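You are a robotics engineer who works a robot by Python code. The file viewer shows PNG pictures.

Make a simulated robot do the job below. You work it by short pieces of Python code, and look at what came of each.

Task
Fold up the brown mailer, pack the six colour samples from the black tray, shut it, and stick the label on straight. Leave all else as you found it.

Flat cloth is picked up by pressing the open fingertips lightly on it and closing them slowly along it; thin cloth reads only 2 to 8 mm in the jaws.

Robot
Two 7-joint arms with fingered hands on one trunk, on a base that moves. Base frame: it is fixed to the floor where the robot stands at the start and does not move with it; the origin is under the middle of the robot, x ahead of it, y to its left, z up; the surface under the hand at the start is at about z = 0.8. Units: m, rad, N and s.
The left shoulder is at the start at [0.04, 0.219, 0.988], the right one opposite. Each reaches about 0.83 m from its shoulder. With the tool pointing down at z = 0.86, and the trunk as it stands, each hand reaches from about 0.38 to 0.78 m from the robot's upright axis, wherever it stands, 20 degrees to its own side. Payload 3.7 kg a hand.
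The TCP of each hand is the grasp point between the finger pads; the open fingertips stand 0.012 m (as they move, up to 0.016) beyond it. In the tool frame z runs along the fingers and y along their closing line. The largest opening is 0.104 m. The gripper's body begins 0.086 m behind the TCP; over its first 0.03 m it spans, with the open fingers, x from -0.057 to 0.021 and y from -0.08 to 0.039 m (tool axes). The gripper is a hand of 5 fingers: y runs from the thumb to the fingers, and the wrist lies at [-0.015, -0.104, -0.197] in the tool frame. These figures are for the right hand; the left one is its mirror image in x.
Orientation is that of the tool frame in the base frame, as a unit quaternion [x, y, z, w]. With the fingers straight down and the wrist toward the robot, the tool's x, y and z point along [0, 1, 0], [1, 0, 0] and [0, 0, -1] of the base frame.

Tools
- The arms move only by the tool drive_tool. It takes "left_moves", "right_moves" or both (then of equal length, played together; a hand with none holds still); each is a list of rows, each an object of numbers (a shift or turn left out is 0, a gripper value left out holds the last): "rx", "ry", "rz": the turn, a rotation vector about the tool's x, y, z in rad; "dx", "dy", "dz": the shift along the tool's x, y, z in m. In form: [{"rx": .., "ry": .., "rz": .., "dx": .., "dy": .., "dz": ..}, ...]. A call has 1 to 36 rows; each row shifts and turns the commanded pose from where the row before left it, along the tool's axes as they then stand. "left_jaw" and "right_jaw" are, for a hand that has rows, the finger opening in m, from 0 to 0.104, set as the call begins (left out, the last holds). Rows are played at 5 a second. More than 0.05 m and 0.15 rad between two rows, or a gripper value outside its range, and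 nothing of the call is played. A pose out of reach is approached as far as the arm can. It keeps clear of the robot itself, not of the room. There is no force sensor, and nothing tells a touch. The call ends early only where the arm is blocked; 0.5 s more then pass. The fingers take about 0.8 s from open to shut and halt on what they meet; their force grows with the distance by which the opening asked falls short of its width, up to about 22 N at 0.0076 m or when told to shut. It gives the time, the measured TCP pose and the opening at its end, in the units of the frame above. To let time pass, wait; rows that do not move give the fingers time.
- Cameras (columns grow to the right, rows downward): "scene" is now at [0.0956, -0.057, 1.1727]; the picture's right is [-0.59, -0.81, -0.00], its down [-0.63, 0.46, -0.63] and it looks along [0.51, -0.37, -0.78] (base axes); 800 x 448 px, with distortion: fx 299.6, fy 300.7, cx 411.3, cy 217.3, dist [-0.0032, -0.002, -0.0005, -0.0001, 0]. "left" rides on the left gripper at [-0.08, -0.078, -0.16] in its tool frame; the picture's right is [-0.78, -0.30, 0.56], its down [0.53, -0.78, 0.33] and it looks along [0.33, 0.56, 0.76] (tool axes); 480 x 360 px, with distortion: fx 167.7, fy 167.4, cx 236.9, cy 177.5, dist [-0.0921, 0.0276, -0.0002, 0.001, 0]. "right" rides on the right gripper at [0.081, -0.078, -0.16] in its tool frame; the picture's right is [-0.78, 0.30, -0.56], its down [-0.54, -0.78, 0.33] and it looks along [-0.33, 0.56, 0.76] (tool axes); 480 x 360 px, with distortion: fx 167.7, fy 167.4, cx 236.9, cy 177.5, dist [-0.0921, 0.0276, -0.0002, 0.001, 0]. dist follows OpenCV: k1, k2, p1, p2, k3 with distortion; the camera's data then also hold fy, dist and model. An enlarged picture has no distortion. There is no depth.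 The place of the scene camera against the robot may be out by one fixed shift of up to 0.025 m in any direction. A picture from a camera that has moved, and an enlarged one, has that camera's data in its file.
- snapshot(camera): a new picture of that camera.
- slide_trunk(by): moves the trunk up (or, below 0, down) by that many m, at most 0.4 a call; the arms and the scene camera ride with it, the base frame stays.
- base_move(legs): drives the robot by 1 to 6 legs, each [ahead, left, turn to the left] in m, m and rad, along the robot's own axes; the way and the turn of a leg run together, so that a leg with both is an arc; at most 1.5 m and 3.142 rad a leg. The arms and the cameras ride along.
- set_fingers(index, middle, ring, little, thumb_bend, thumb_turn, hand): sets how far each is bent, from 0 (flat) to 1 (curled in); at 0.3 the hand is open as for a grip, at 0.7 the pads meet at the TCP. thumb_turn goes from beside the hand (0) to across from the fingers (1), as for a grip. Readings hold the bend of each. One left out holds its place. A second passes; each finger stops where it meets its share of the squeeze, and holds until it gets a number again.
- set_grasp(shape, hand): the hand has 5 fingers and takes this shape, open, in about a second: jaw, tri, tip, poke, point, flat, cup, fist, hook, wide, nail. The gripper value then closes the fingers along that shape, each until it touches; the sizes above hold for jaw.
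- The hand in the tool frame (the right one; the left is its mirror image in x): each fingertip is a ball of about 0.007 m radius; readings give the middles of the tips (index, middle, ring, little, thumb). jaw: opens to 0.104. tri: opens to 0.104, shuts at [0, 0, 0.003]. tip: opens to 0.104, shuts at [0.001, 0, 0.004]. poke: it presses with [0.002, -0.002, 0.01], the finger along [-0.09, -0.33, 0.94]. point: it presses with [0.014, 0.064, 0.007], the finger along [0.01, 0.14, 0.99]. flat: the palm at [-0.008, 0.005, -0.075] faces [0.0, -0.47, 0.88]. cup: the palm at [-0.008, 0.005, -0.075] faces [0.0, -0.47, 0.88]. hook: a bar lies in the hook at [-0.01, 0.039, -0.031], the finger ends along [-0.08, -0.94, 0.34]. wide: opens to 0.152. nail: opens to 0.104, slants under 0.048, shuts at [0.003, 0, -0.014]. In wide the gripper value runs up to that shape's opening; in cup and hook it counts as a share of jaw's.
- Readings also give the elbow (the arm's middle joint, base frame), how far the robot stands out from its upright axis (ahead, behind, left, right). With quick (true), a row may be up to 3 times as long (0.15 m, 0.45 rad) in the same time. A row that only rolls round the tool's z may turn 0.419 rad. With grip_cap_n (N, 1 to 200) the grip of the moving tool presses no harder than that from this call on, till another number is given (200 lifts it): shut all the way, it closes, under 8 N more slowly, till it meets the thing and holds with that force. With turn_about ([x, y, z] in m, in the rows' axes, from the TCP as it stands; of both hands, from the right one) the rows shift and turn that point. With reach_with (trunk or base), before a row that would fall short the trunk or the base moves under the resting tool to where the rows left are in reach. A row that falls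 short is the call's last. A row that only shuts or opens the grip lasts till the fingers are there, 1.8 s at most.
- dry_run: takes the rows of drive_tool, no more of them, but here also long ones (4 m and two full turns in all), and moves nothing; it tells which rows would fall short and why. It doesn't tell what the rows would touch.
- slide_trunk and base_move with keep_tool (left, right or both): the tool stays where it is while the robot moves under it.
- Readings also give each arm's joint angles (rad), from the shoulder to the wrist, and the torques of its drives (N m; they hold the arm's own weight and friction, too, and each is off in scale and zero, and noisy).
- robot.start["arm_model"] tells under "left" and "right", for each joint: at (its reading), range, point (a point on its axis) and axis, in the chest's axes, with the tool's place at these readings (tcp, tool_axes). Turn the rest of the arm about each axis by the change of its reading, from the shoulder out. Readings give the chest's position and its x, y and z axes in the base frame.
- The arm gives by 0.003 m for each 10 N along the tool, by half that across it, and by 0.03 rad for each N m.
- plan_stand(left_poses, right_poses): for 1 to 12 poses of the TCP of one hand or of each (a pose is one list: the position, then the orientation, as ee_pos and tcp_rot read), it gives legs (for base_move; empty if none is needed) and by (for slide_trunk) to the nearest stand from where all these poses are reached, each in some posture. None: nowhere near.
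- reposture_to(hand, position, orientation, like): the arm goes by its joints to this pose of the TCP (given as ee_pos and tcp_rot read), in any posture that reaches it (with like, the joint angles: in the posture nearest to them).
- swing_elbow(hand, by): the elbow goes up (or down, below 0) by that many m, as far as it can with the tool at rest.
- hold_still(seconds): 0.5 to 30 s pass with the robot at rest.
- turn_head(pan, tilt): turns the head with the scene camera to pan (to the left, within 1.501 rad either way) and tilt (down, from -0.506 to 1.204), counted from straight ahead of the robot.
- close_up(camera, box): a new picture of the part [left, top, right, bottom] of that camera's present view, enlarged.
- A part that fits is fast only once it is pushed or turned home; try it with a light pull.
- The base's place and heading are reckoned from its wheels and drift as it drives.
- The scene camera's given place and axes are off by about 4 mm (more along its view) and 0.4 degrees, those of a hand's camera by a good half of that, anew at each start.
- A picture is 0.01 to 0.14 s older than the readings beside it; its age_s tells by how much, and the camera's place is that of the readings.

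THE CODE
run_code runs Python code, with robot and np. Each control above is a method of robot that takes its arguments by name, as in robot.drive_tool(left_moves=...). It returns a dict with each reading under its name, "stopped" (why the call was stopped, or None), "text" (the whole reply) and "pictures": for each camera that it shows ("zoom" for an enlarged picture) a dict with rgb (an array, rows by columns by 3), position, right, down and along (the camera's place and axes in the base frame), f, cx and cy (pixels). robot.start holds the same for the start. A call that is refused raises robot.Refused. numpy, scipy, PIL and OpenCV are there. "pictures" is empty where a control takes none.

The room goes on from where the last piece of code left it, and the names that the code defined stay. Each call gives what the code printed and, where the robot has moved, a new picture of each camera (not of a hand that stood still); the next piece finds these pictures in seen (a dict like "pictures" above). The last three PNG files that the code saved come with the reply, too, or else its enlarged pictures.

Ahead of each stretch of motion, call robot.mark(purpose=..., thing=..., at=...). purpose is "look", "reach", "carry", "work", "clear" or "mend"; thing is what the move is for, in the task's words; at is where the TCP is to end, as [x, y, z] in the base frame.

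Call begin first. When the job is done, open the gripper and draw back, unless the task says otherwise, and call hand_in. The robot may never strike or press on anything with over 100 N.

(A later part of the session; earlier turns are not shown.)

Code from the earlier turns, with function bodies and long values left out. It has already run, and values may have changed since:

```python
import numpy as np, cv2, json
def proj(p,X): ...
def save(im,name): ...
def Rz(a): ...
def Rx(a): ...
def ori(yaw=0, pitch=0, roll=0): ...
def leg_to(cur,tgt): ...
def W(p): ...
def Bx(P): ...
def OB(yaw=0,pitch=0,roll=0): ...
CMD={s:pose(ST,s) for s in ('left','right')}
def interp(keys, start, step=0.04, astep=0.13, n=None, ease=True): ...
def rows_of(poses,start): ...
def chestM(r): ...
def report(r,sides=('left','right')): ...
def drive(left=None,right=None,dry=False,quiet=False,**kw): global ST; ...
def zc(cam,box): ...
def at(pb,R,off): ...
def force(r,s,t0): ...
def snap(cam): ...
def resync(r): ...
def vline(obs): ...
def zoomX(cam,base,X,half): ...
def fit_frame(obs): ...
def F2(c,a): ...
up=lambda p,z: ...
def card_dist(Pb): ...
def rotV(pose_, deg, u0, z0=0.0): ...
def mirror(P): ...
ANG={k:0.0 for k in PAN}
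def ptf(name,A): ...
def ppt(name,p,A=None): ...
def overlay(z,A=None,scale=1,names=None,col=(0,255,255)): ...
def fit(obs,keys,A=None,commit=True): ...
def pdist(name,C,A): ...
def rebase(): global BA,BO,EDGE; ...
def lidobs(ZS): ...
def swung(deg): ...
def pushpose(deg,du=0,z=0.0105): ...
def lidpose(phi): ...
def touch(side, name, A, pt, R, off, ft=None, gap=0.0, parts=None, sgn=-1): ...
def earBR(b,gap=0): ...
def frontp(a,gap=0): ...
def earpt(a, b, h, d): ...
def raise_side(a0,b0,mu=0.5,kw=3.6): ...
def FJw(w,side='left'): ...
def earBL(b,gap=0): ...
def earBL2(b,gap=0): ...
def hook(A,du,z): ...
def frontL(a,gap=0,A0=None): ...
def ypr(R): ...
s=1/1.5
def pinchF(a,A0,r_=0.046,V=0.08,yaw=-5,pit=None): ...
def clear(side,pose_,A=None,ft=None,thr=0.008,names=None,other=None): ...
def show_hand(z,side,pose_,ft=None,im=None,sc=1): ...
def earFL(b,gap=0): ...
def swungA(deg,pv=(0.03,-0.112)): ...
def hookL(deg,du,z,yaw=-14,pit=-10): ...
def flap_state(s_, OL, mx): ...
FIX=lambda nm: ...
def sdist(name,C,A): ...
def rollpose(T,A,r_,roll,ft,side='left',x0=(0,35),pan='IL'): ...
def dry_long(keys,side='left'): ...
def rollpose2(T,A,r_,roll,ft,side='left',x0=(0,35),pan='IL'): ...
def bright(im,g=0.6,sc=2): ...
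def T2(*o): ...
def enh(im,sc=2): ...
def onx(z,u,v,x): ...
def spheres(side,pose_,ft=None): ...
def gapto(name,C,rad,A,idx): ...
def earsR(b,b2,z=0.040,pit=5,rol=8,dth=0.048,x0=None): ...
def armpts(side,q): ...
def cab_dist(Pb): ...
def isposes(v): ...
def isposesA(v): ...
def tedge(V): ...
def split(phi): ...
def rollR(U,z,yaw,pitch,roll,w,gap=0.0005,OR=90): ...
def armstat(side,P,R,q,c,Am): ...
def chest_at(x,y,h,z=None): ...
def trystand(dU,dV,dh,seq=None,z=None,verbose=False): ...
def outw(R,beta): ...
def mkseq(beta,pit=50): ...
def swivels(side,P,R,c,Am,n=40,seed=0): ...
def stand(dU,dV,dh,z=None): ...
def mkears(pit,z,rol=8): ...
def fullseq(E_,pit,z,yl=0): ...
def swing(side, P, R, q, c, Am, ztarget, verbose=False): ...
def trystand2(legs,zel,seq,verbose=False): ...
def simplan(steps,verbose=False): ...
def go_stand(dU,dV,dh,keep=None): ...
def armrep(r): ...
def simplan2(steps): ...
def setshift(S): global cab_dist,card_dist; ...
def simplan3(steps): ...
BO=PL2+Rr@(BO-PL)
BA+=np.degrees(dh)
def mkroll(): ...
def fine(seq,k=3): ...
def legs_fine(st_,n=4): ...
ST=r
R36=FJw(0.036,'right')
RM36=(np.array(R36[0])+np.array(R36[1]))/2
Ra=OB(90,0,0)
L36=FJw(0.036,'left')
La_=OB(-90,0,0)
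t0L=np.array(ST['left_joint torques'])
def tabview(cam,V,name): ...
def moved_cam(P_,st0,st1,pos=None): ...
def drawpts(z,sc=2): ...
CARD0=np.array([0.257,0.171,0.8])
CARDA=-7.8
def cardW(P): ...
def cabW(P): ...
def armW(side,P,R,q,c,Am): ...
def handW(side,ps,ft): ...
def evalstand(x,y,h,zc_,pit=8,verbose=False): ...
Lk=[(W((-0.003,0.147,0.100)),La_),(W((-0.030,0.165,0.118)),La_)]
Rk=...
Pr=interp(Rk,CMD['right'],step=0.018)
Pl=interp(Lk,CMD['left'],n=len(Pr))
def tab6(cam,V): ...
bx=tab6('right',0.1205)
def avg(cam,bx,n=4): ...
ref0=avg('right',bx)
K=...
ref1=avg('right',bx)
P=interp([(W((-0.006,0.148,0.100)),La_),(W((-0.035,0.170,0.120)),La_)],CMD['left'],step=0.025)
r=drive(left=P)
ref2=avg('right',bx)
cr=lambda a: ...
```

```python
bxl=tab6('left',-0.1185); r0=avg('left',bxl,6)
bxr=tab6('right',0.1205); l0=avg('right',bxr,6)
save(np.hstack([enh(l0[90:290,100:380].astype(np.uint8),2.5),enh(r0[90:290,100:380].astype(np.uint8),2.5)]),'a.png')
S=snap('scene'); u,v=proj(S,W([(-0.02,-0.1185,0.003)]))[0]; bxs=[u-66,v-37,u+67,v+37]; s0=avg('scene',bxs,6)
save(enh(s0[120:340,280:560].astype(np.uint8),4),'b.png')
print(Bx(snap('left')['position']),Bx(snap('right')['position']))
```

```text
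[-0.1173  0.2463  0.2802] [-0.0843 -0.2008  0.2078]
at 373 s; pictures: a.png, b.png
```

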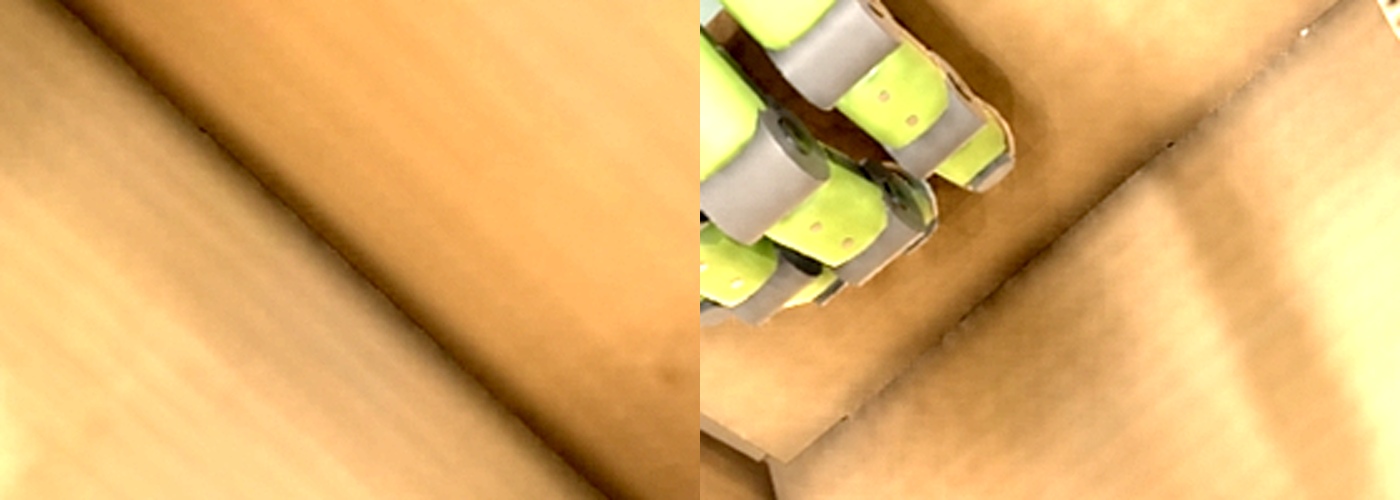

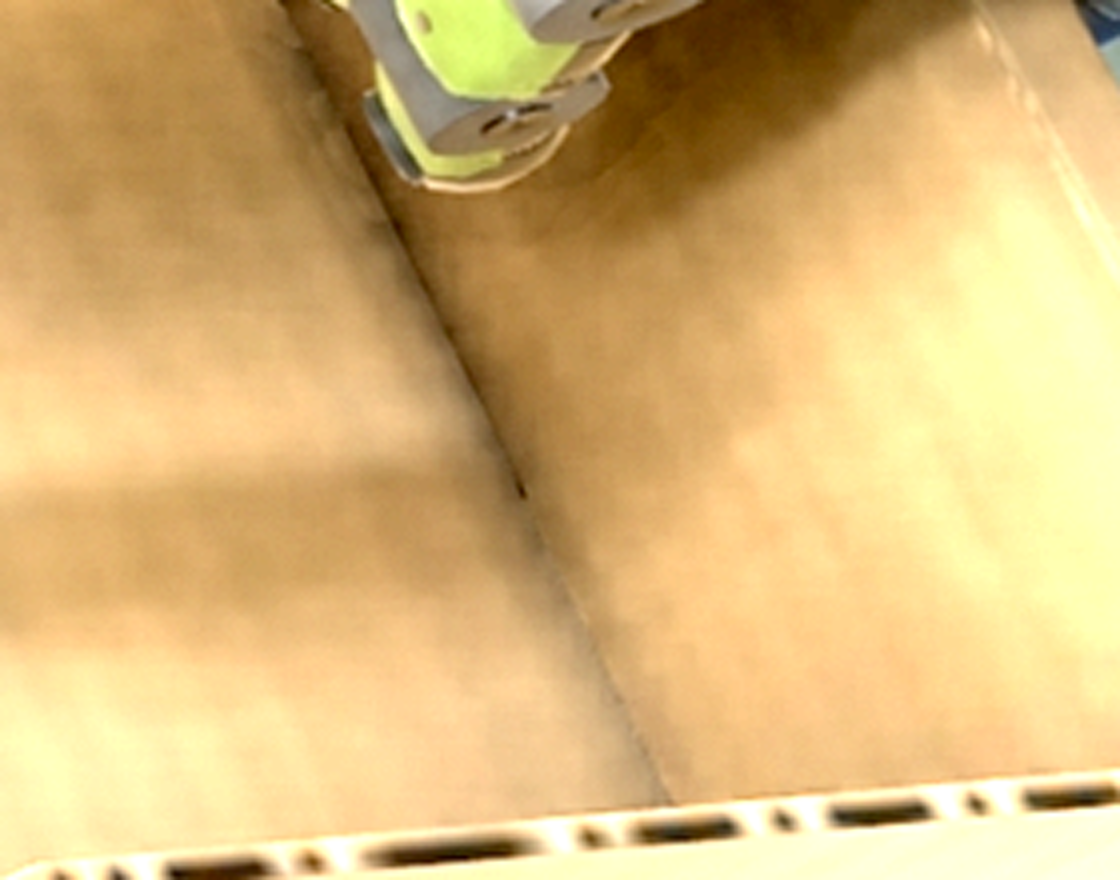

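```python
def RB(p,st=None):
    x,y,h=st or ST['robot x, y, heading']; return np.array([x,y,0])+Rz(np.degrees(h))@np.array(p,float)
def OR_(yaw,pitch=0,roll=0,st=None):
    return Rz(np.degrees((st or ST['robot x, y, heading'])[2]))@ori(yaw,pitch,roll)
def simW(side,poses,ft,st=None,zc_=None,q=None,show=3,ret=False):
    c,Am=chestM(ST) if st is None else chest_at(*st,zc_); q=np.array(ST[side+'_joint angles']) if q is None else q; o=[]
    for i,(P,R) in enumerate(poses):
        q0=q; q,e,m,pw,seg,rad=armW(side,P,R,q,c,Am); C,r_,nm=handW(side,(P,R),ft)
        o.append((e,m,(cardW(seg)-rad).min(),(cardW(C)-r_).min(),(cabW(seg)-rad).min(),np.abs(q-q0).max()))
        if show and (i%show==0 or i==len(poses)-1): print(i,'e%.3f m%.2f cardarm%.3f cardhand%.3f cab%.3f dq%.2f'%o[-1],'elbow',pw[3].round(3),q.round(2))
    o=np.array(o); print(side,'max err %.4f min marg %.2f card arm %.3f hand %.3f cab %.3f dq %.2f'%(o[:,0].max(),o[:,1].min(),o[:,2].min(),o[:,3].min(),o[:,4].min(),o[:,5].max()))
    return q
x0,y0,h0=ST['robot x, y, heading']; print((CMD['left'][0]-np.array([x0,y0,0]))@Rz(np.degrees(h0)))
KL=[(RB((0.29,-0.02,0.915)),OR_(-80,6)),(RB((0.235,0.14,0.89)),OR_(-72,14)),(RB((0.16,0.28,0.85)),OR_(-62,14)),(RB((0.06,0.34,0.81)),OR_(-55,10))]
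PLp=interp(KL,CMD['left'],step=0.045)
q=simW('left',PLp,L36)
print(robot.dry_run(left_moves=rows_of(PLp,CMD['left']))['text'][:200])
```

```text
[ 0.3598 -0.1348  0.92  ]
0 e0.000 m0.64 cardarm0.062 cardhand0.119 cab0.717 dq0.09 elbow [0.299 0.405 1.054] [ 1.02  0.24 -1.31  1.86  1.05 -1.15  0.03]
3 e0.000 m0.19 cardarm0.104 cardhand0.094 cab0.813 dq0.16 elbow [0.264 0.55  1.045] [ 0.83  0.69 -1.28  2.32  0.93 -1.03  0.11]
6 e0.000 m0.02 cardarm0.163 cardhand0.081 cab0.866 dq0.21 elbow [0.172 0.695 1.128] [ 0.59  1.28 -1.27  2.49  0.98 -0.53 -0.12]
9 e0.000 m0.10 cardarm0.195 cardhand0.097 cab0.866 dq1.00 elbow [0.085 0.739 1.23 ] [ 0.92  1.74 -1.93  2.42  2.31 -0.15 -1.68]
12 e0.000 m0.13 cardarm0.249 cardhand0.135 cab0.866 dq0.11 elbow [-0.036  0.738  1.243] [ 1.28  2.1  -2.43  2.22  2.62 -0.44 -2.25]
14 e0.000 m0.02 cardarm0.288 cardhand0.174 cab0.866 dq0.04 elbow [-0.081  0.725  1.244] [ 1.33  2.24 -2.55  2.11  2.62 -0.54 -2.38]
left max err 0.0002 min marg 0.02 card arm 0.062 hand 0.077 cab 0.717 dq 1.00
every row is in reach
left fingertips at the last pose, as now bent (base frame): [[0.083, 0.512, 0.812], [0.099, 0.517, 0.812], [0.115, 0.522, 0.816], [0.129, 0.527, 0.828], [0.073, 0.561, 0.804]]
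at 373 s; pictures: scene
```

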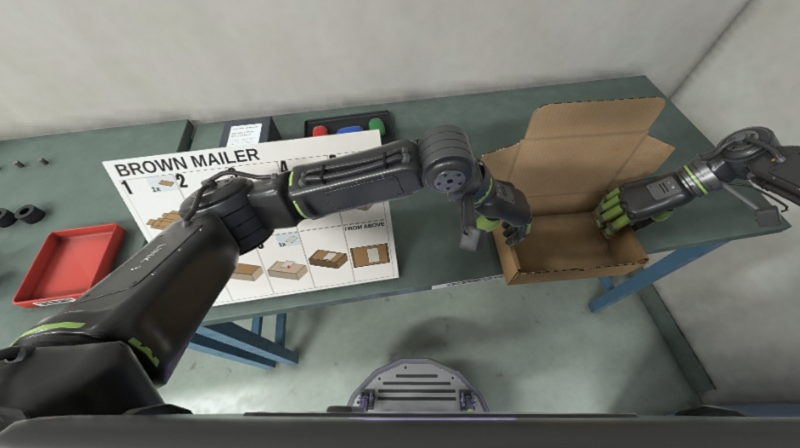

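```python
for KL in ([(RB((0.29,-0.04,0.905)),OR_(-80,6)),(RB((0.22,0.06,0.80)),OR_(-72,10)),(RB((0.15,0.17,0.70)),OR_(-60,12)),(RB((0.07,0.26,0.64)),OR_(-45,12))],
           [(RB((0.29,-0.04,0.905)),OR_(-75,8)),(RB((0.23,0.06,0.81)),OR_(-55,14)),(RB((0.17,0.19,0.73)),OR_(-35,18)),(RB((0.10,0.30,0.69)),OR_(-15,18))],
           [(RB((0.29,-0.04,0.905)),OR_(-82,2)),(RB((0.22,0.05,0.80)),OR_(-80,-4)),(RB((0.14,0.17,0.70)),OR_(-78,-8)),(RB((0.05,0.27,0.64)),OR_(-75,-12))]):
    PLp=interp(KL,CMD['left'],step=0.045); q=simW('left',PLp,L36,show=4)
    print(robot.dry_run(left_moves=rows_of(PLp,CMD['left']))['text'][:120].split('\n')[0])
```

```text
0 e0.000 m0.64 cardarm0.062 cardhand0.119 cab0.717 dq0.10 elbow [0.298 0.406 1.052] [ 1.01  0.24 -1.32  1.87  1.04 -1.15  0.04]
4 e0.000 m0.18 cardarm0.133 cardhand0.073 cab0.825 dq0.12 elbow [0.222 0.588 1.024] [ 0.63  0.78 -1.36  2.33  0.67 -0.87  0.14]
8 e0.000 m0.33 cardarm0.158 cardhand0.087 cab0.866 dq0.22 elbow [0.106 0.693 1.061] [-0.03  1.13 -1.19  2.18  0.05 -0.28  0.36]
12 e0.000 m0.20 cardarm0.241 cardhand0.176 cab0.866 dq0.14 elbow [-0.072  0.694  1.072] [-0.96  0.82 -0.31  1.76 -0.31  0.28  0.43]
13 e0.000 m0.17 cardarm0.257 cardhand0.190 cab0.866 dq0.07 elbow [-0.088  0.687  1.071] [-0.99  0.77 -0.26  1.69 -0.3   0.35  0.4 ]
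left max err 0.0002 min marg 0.17 card arm 0.062 hand 0.062 cab 0.717 dq 0.31
every row is in reach
0 e0.000 m0.64 cardarm0.062 cardhand0.120 cab0.717 dq0.11 elbow [0.297 0.407 1.051] [ 1.01  0.24 -1.32  1.88  1.02 -1.14  0.06]
4 e0.000 m0.12 cardarm0.148 cardhand0.065 cab0.823 dq0.22 elbow [0.199 0.599 1.011] [ 0.51  0.8  -1.32  2.39  0.38 -0.89  0.39]
8 e0.000 m0.27 cardarm0.199 cardhand0.073 cab0.866 dq0.34 elbow [0.04  0.705 1.061] [-0.48  1.07 -0.83  2.24 -0.74 -0.4   1.16]
12 e0.000 m0.10 cardarm0.281 cardhand0.150 cab0.866 dq0.16 elbow [-0.051  0.715  1.105] [-1.05  0.96 -0.44  1.88 -1.92 -0.6   2.44]
13 e0.000 m0.09 cardarm0.292 cardhand0.162 cab0.866 dq0.06 elbow [-0.054  0.715  1.106] [-1.06  0.95 -0.44  1.83 -1.94 -0.66  2.5 ]
left max err 0.0002 min marg 0.09 card arm 0.062 hand 0.056 cab 0.717 dq 0.62
every row is in reach
0 e0.000 m0.63 cardarm0.062 cardhand0.120 cab0.714 dq0.09 elbow [0.299 0.402 1.054] [ 1.02  0.23 -1.32  1.86  1.05 -1.16  0.03]
4 e0.000 m0.23 cardarm0.102 cardhand0.081 cab0.794 dq0.09 elbow [0.255 0.543 1.028] [ 0.78  0.65 -1.41  2.28  0.8  -1.08  0.13]
8 e0.000 m0.24 cardarm0.149 cardhand0.090 cab0.866 dq0.10 elbow [0.182 0.644 1.042] [ 0.47  0.98 -1.55  2.28  0.47 -0.79  0.07]
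12 e0.000 m0.45 cardarm0.176 cardhand0.159 cab0.866 dq0.13 elbow [0.122 0.698 1.08 ] [ 0.11  1.2  -1.54  2.07  0.07 -0.42  0.2 ]
14 e0.000 m0.57 cardarm0.201 cardhand0.193 cab0.866 dq0.09 elbow [0.098 0.709 1.088] [-0.1   1.22 -1.42  1.94 -0.18 -0.3   0.37]
left max err 0.0001 min marg 0.21 card arm 0.062 hand 0.066 cab 0.714 dq 0.16
every row is in reach
at 373 s; pictures: scene
```

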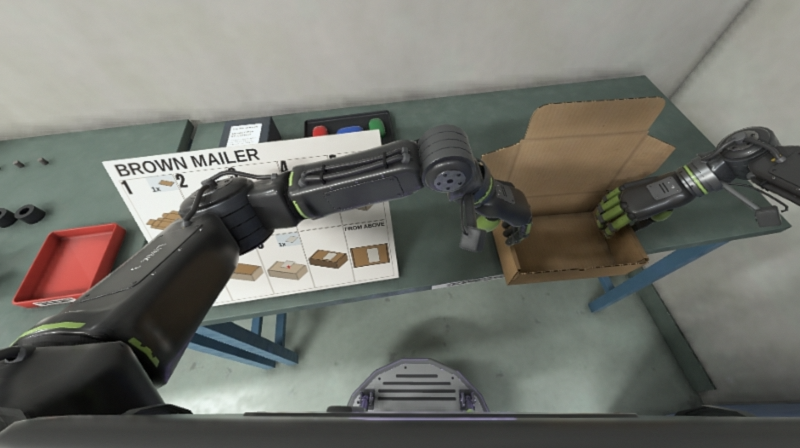

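```python
KL=[(RB((0.29,-0.04,0.905)),OR_(-82,2)),(RB((0.22,0.05,0.80)),OR_(-80,-4)),(RB((0.13,0.17,0.70)),OR_(-78,-8)),(RB((0.025,0.27,0.64)),OR_(-75,-12))]
PLp=interp(KL,CMD['left'],step=0.045)
for p in PLp:
    c_=clear('left',p,ANG,L36,thr=0.015)
    if c_: print(c_)
p0=CMD['right']; pe=(W((0.072,-0.1215,0.0505)),OB(86,0,0))
PRp=[p0]*4+interp([pe],p0,n=8)
q=simW('right',PRp,R36,show=0)
robot.mark(purpose='carry',thing='mailer, onto the table',at=pe[0].tolist())
r=drive(left=PLp,right=PRp,right_jaw=0.0); armrep(r)
S=snap('scene'); save(bright(snap('right')['rgb'],0.7,2),'b.png')
```

```text
right max err 0.0002 min marg 0.60 card arm 0.470 hand 0.418 cab 0.183 dq 0.07
t 377.3
left tcp [-0.321   0.6053 -0.1587] meas-cmd mm [ 4.5 -2.4  1.3] rot [-0.002 -0.005 -0.001] w 0.0362 elbow [-0.314  0.848  0.291] q [-0.24  1.22 -1.32  1.95 -0.29 -0.3   0.43]
   tips [[-0.323, 0.5811, -0.1685], [-0.3063, 0.5844, -0.1669], [-0.2897, 0.5841, -0.1641], [-0.2742, 0.582, -0.1526], [-0.3251, 0.631, -0.1563]]
right tcp [ 0.072  -0.1218  0.051 ] meas-cmd mm [-0.  -0.3  0.5] rot [-0.008 -0.    -0.003] w 0.0019 elbow [-0.184 -0.135  0.345] q [ 1.24  0.9  -1.58  0.76 -0.88  1.41  1.23]
   tips [[0.0647, -0.1102, 0.0468], [0.0828, -0.1138, 0.0471], [0.0992, -0.1167, 0.0516], [0.1144, -0.1176, 0.0644], [0.0701, -0.1306, 0.0476]]
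left shoulder [-0.316  0.557  0.414] elbow [-0.312  0.85   0.289] cab 0.868 card 0.219
right shoulder [-0.36   0.121  0.415] elbow [-0.184 -0.134  0.346] cab 0.262 card 0.478
at 377 s; pictures: scene, right, left, b.png
```

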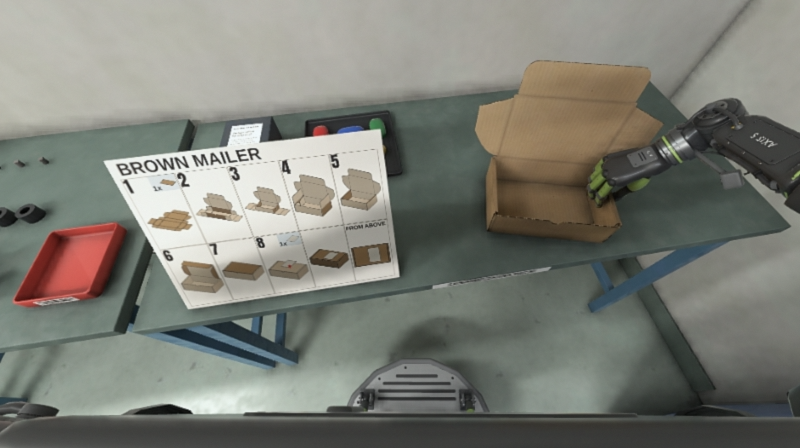

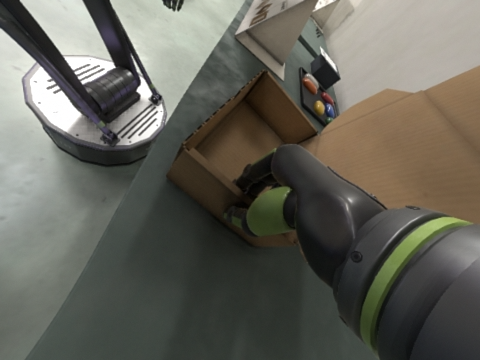

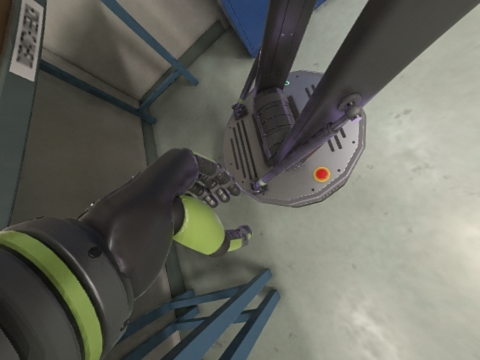

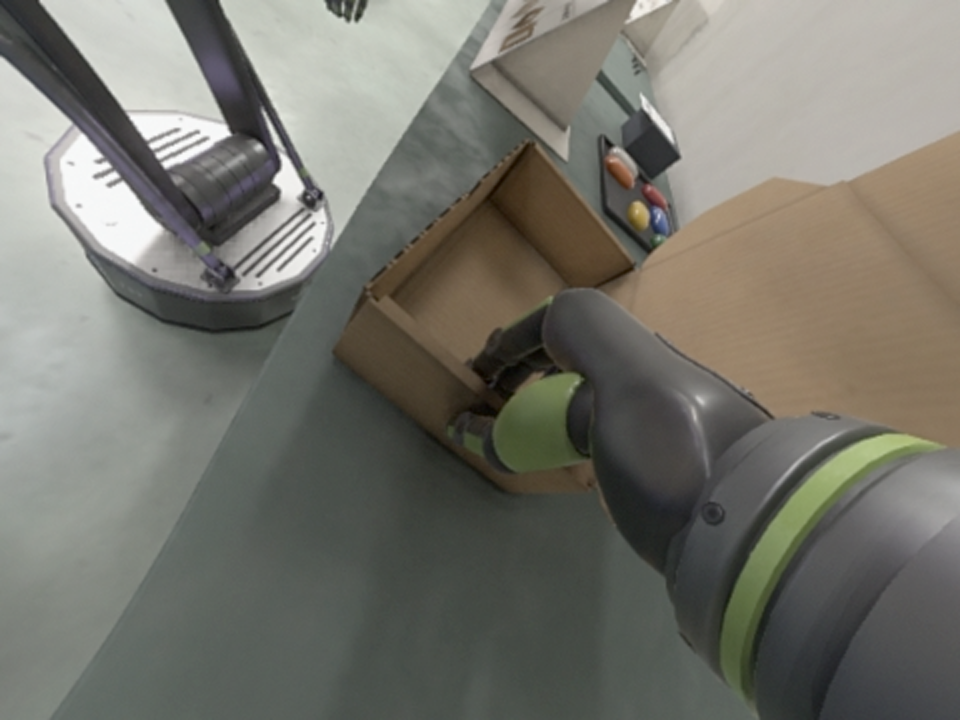

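```python
z=zc('scene',[460,130,660,250]); save(cv2.resize(z['rgb'],None,fx=1.5,fy=1.5,interpolation=cv2.INTER_CUBIC),'a.png')
zcard=zc('scene',[165,215,405,310]); save(cv2.resize(zcard['rgb'],None,fx=1.7,fy=1.7,interpolation=cv2.INTER_CUBIC),'b.png')
zt=zc('right',[225,0,365,130]); save(bright(zt['rgb'],0.8,2.5),'c.png')
```

```text
at 377 s; pictures: a.png, b.png, c.png
```

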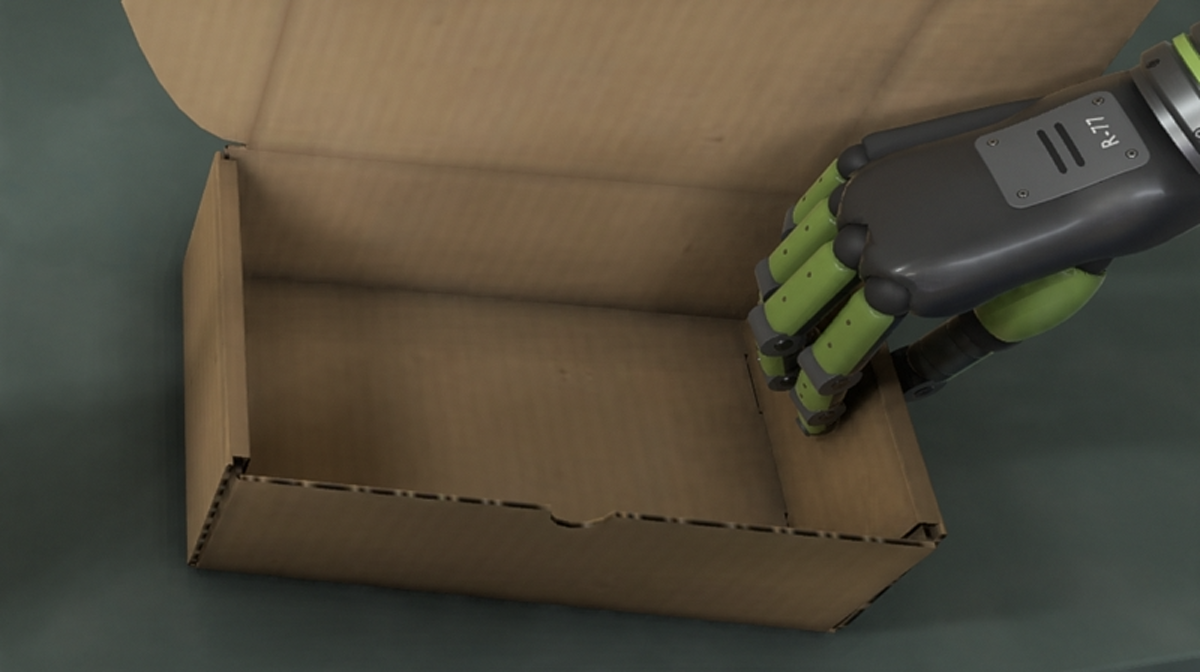

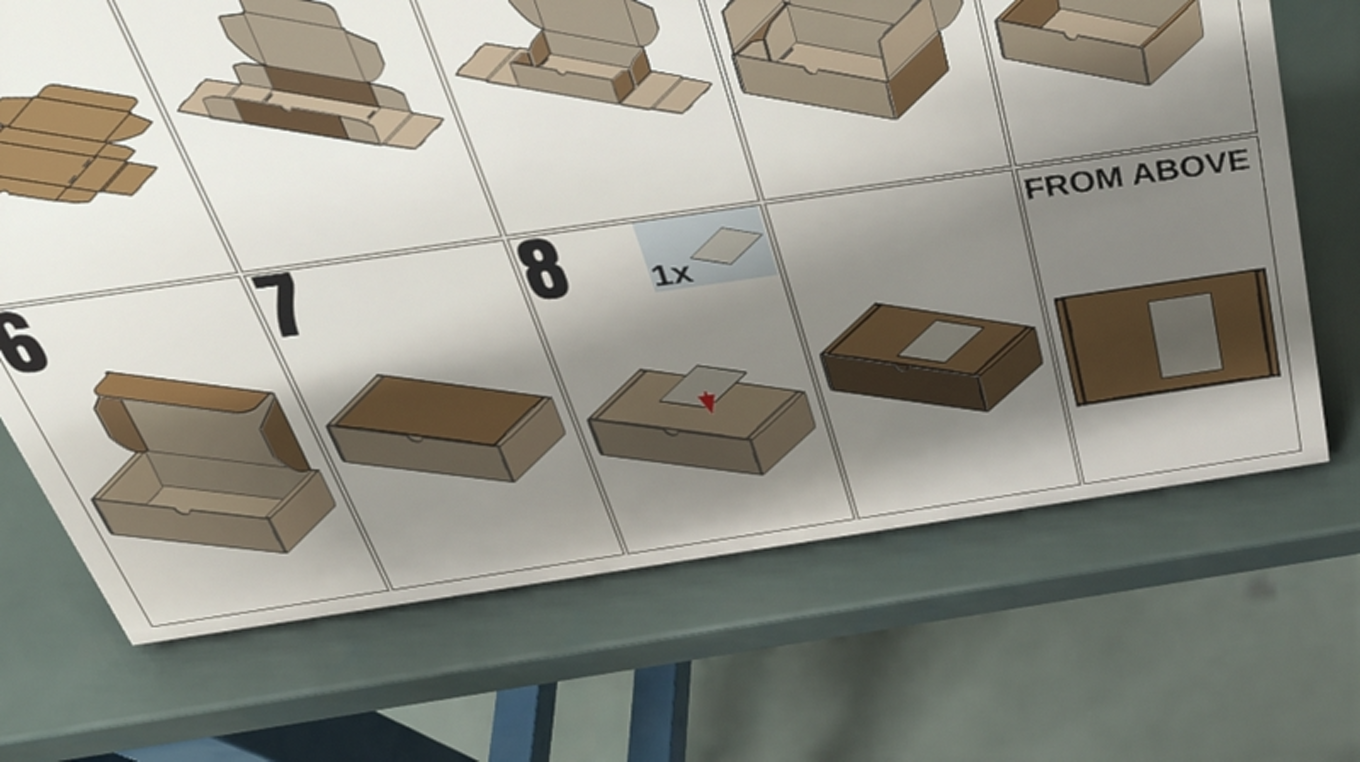

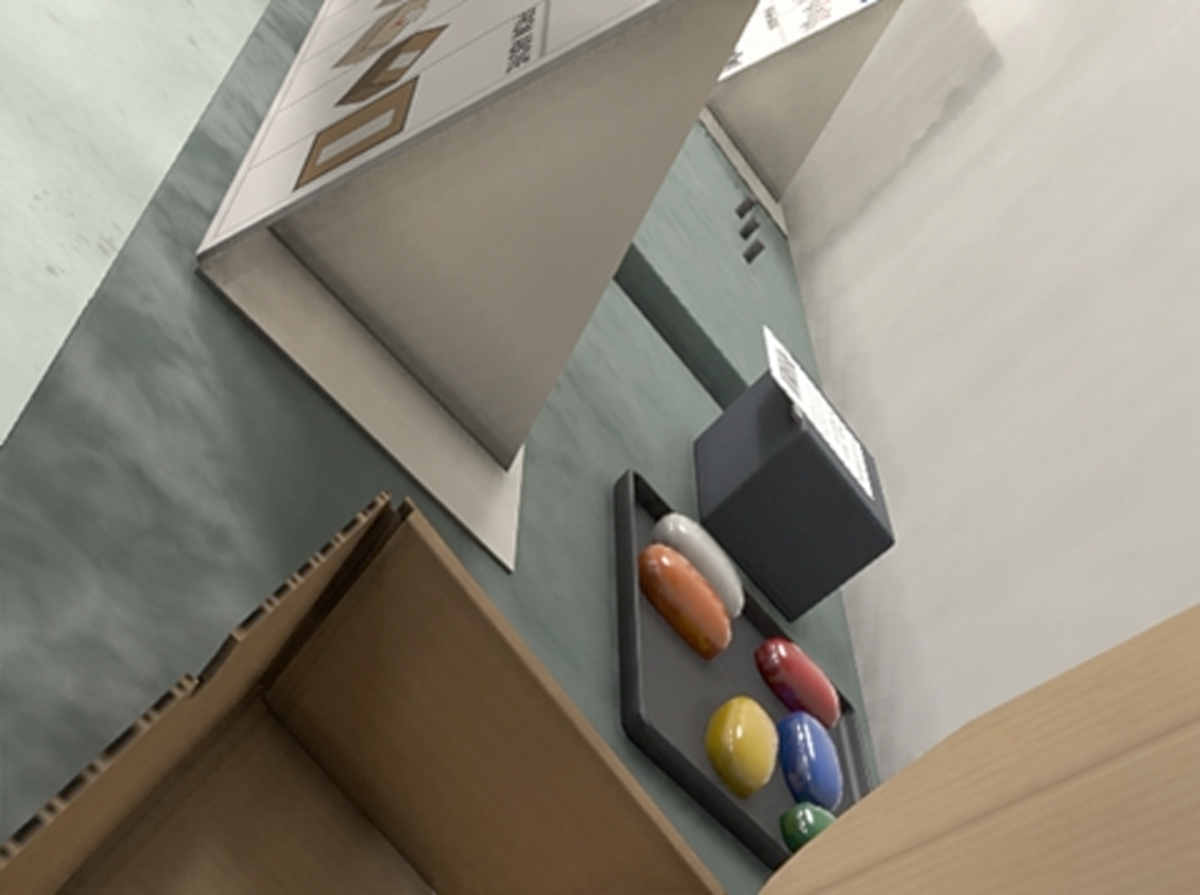

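```python
obs=[(z,190*s,566*s,'base',(-0.079,0.1275)),(z,833*s,631*s,'base',(-0.079,-0.1275)),(z,238*s,477*s,'F',(-0.1525,0.123)),(z,935*s,545*s,'F',(-0.1525,-0.123)),(z,228*s,146*s,'B',(0.1525,0.123))]
A=fit(obs,['x','y','yaw','F','B'],dict(ANG,x=0.09,yaw=-12)); rebase(); save(overlay(z,ANG,1.5),'a.png')
# rectify the card
S=snap('scene')
zc1=zc('scene',[290,215,423,290]); 
nrm=Rz(CARDA)@np.array([-np.cos(np.radians(31)),0,np.sin(np.radians(31))]); upv=Rz(CARDA)@np.array([np.sin(np.radians(31)),0,np.cos(np.radians(31))]); lv=Rz(CARDA)@np.array([0,1,0.])
gs=0.00014; uu,vv=np.meshgrid(np.arange(0.19,0.0,-gs),np.arange(0.115,0.0,-gs))
Pw=CARD0+uu[...,None]*lv+vv[...,None]*upv
uv=proj(zc1,Pw.reshape(-1,3)).reshape(*uu.shape,2).astype(np.float32)
imr=cv2.remap(np.mean([zc('scene',[290,215,423,290])['rgb'].astype(np.float32) for i in range(4)],axis=0),uv[...,0],uv[...,1],cv2.INTER_CUBIC)
save(np.clip(imr,0,255).astype(np.uint8),'b.png')
```

```text
{'x': 0.0976, 'y': -0.0015, 'yaw': -12.4, 'F': 86.9, 'B': 84.5} res mm [0.8 0.1 1.4 1.1 0.3]
frame [ 0.3275 -0.1963  0.8   ] -23.075205174292872 edge -0.15522829146508338
at 377 s; pictures: a.png, b.png
```

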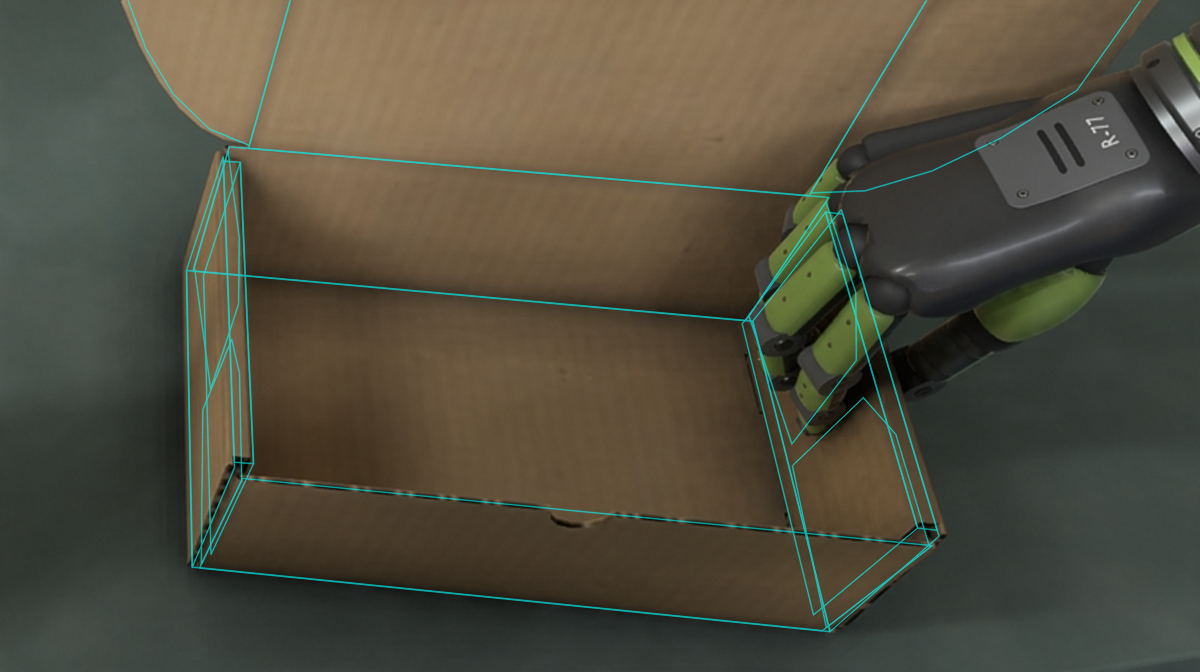

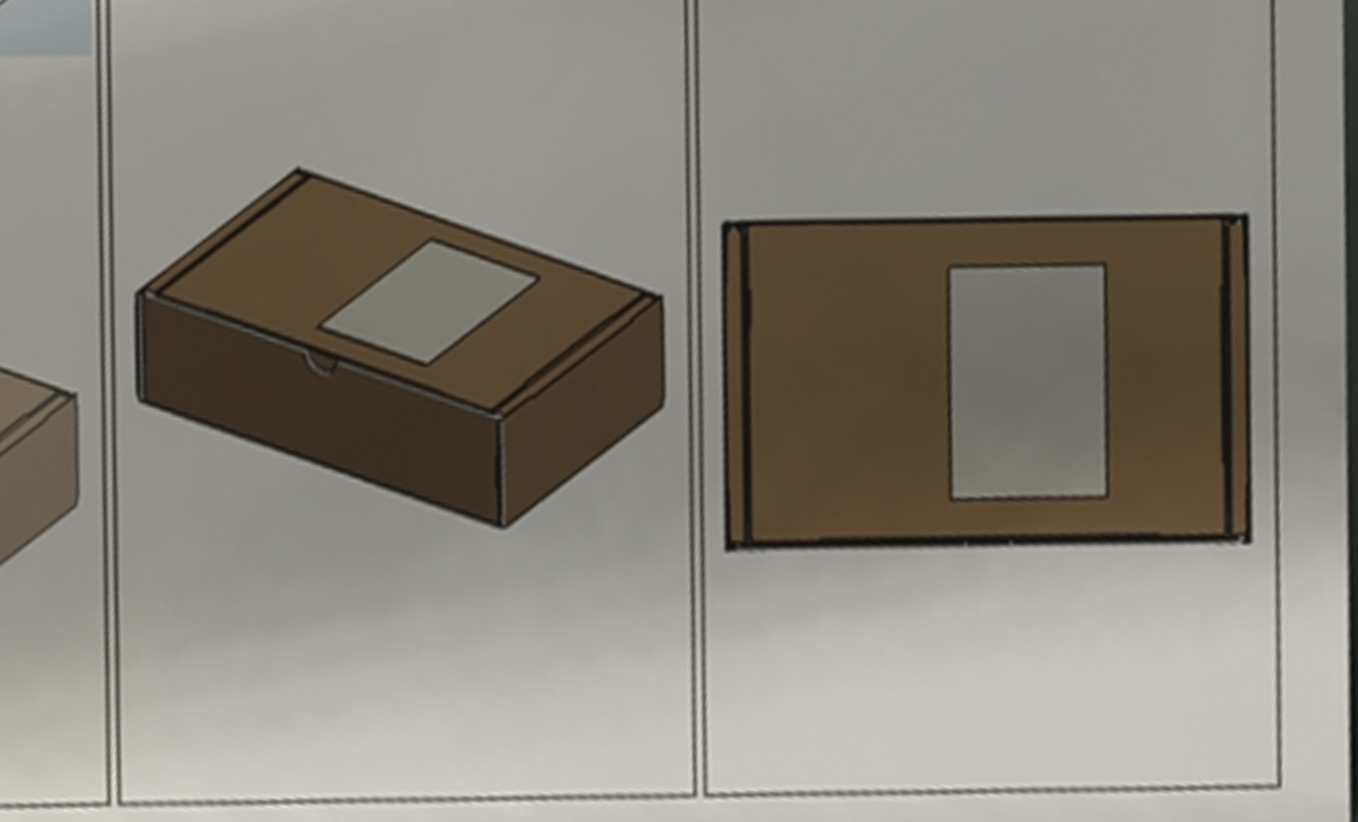

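```python
def base_to(x,y,h,keep=None):
    global ST
    leg=leg_to(tuple(ST['robot x, y, heading']),(x,y,h))
    r=robot.base_move(legs=[leg],keep_tool=keep) if keep else robot.base_move(legs=[leg]); ST=r; resync(r)
    print('base',r['stopped'],r['clock'],r['robot x, y, heading']); return r
st0=list(ST['robot x, y, heading']); tgt=(-0.04,0.026,-0.03)
rel=(np.array(ST['right_ee_pos'])-np.array([st0[0],st0[1],0]))@Rz(np.degrees(st0[2]))
robot.mark(purpose='carry',thing='mailer, onto the table',at=RB(rel,tgt).tolist())
r=base_to(*tgt); st1=r['robot x, y, heading']; dh=np.degrees(st1[2]-st0[2])
BO=Rz(dh)@(BO-np.array([st0[0],st0[1],0]))+np.array([st1[0],st1[1],0]); BA+=dh; print(BO,BA); report(r,('right',))
S=snap('scene'); u,v=proj(S,W((0,0,0.06)))[0]
z=zc('scene',[u-110,v-62,u+110,v+62]); save(overlay(z,ANG,1.5),'a.png')
u,v=proj(S,np.array([0.65,0.19,0.82]))[0]; zS=zc('scene',[u-70,v-39,u+70,v+39]); save(bright(zS['rgb'],0.75,1.5),'b.png')
```

```text
base None 379.5 [-0.0361, 0.0265, -0.032]
[ 0.4638 -0.2812  0.8   ] -8.23559828040455
right tcp [-0.0017 -0.1248  0.0501] meas-cmd mm [0. 0. 0.] rot [-0.  0.  0.] w 0.0016 elbow [-0.251 -0.195  0.346] q [ 1.24  0.9  -1.58  0.75 -0.88  1.41  1.23]
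   tips [[-0.0103, -0.1164, 0.0461], [0.0072, -0.1146, 0.0462], [0.0248, -0.1129, 0.0486], [0.0396, -0.1117, 0.0614], [0.0008, -0.1334, 0.048]]
at 380 s; pictures: scene, right, left, a.png, b.png
```

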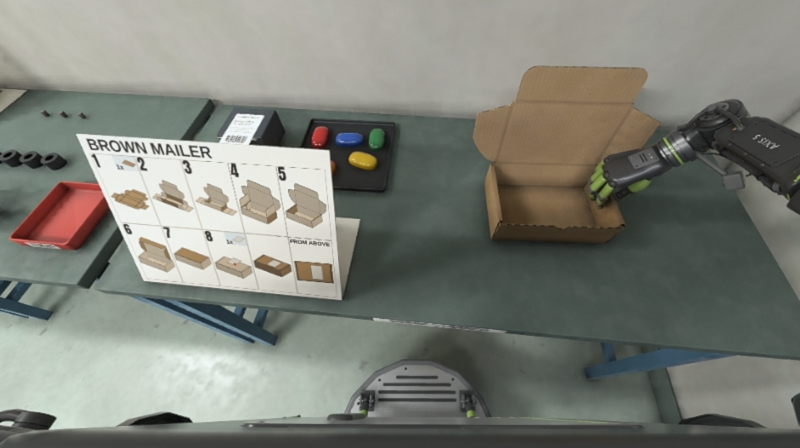

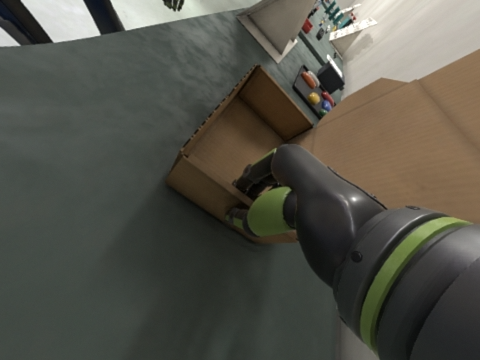

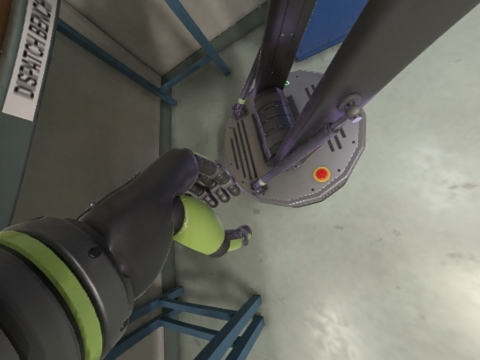

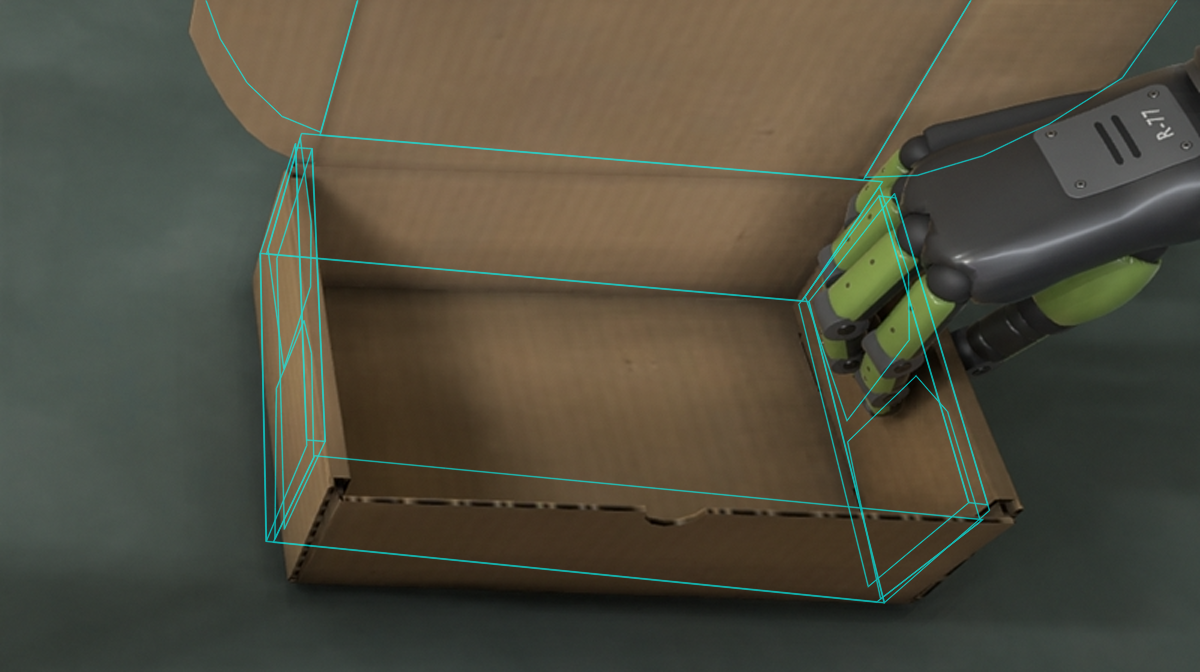

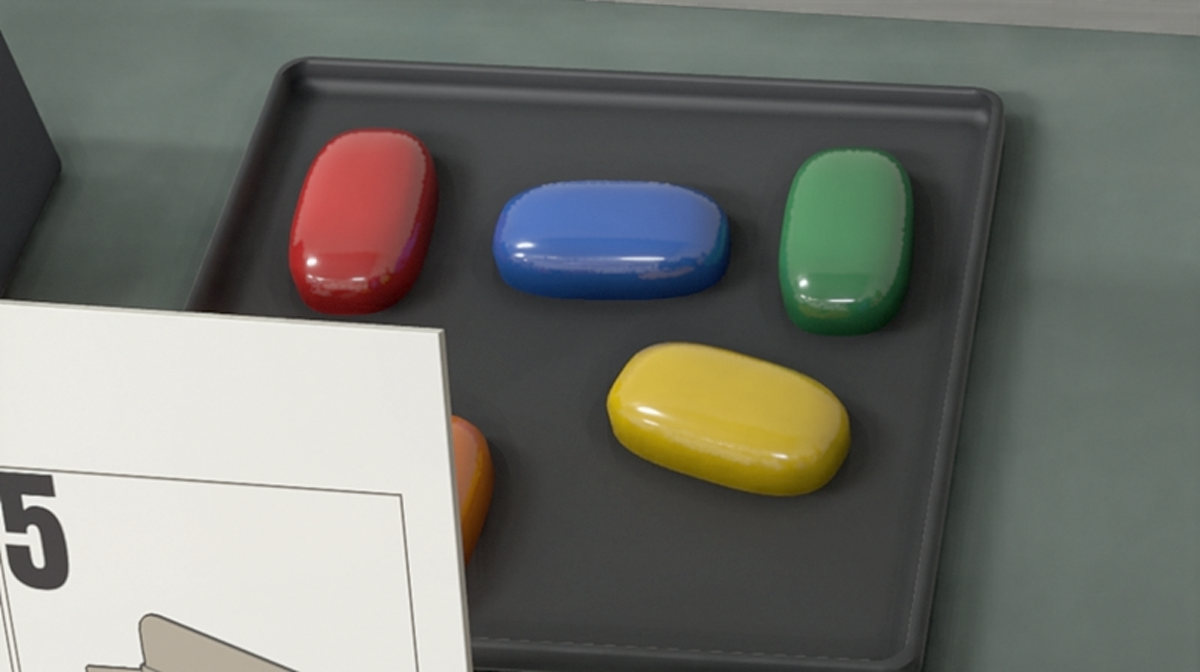

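```python
obs=[(z,291*s,580*s,'base',(-0.079,0.1275)),(z,912*s,601*s,'base',(-0.079,-0.1275)),(z,341*s,497*s,'F',(-0.1525,0.123)),(z,1014*s,520*s,'F',(-0.1525,-0.123)),(z,297*s,165*s,'B',(0.1525,0.123))]
A=fit(obs,['x','y','yaw','F','B']); rebase(); report(ST,('right',)); print(ypr(CMD['right'][1]))
zr=zc('right',[160,130,300,300]); save(bright(zr['rgb'],0.6,2),'c.png')
S=snap('scene'); u,v=proj(S,W([(0.0,-0.1185,0.003)]))[0]; bxs=[u-66,v-37,u+67,v+37]
Ra=OB(90,0,0)
K=[(W((-0.004,-0.1225,0.062)),OB(93,0,0)),(W((-0.004,-0.125,0.082)),Ra),at((-0.002,-0.108,0.097),Ra,RM36),at((-0.002,-0.1205,0.094),Ra,RM36)]
P=interp(K,CMD['right'],step=0.02)
robot.mark(purpose='reach',thing='top of the right inner wall',at=P[-1][0].tolist())
r=drive(right=P,right_jaw=0.036)
zr=zc('right',[160,130,300,300]); save(bright(zr['rgb'],0.6,2),'c.png')
s0=avg('scene',bxs,5); save(enh(s0[60:400,250:560].astype(np.uint8),3),'b.png')
```

```text
{'x': -0.0083, 'y': -0.0043, 'yaw': 4.4, 'F': 86.6, 'B': 85.4} res mm [0.9 0.2 1.6 1.1 0.4]
frame [ 0.455  -0.2842  0.8   ] -3.8566396270307957 edge -0.14694404944327746
right tcp [-0.0026 -0.1206  0.0501] meas-cmd mm [0. 0. 0.] rot [ 0.  0. -0.] w 0.0016 elbow [-0.257 -0.172  0.346] q [ 1.24  0.9  -1.58  0.75 -0.88  1.41  1.23]
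   tips [[-0.0105, -0.1117, 0.0461], [0.007, -0.1112, 0.0462], [0.0247, -0.1108, 0.0486], [0.0395, -0.1108, 0.0614], [-0.0008, -0.1294, 0.048]]
[93.7 -0.3  0.1]
t 381.6
right tcp [-0.0049 -0.1457  0.0976] meas-cmd mm [-0.4 -0.2 -0.3] rot [ 0.    -0.002  0.007] w 0.0364 elbow [-0.268 -0.187  0.368] q [ 1.32  0.98 -1.56  0.8  -0.89  1.47  1.3 ]
   tips [[-0.0114, -0.1212, 0.0933], [0.0078, -0.121, 0.0932], [0.0219, -0.1205, 0.0976], [0.0377, -0.1184, 0.1097], [-0.0044, -0.1715, 0.0944]]
at 382 s; pictures: scene, right, c.png, b.png
```

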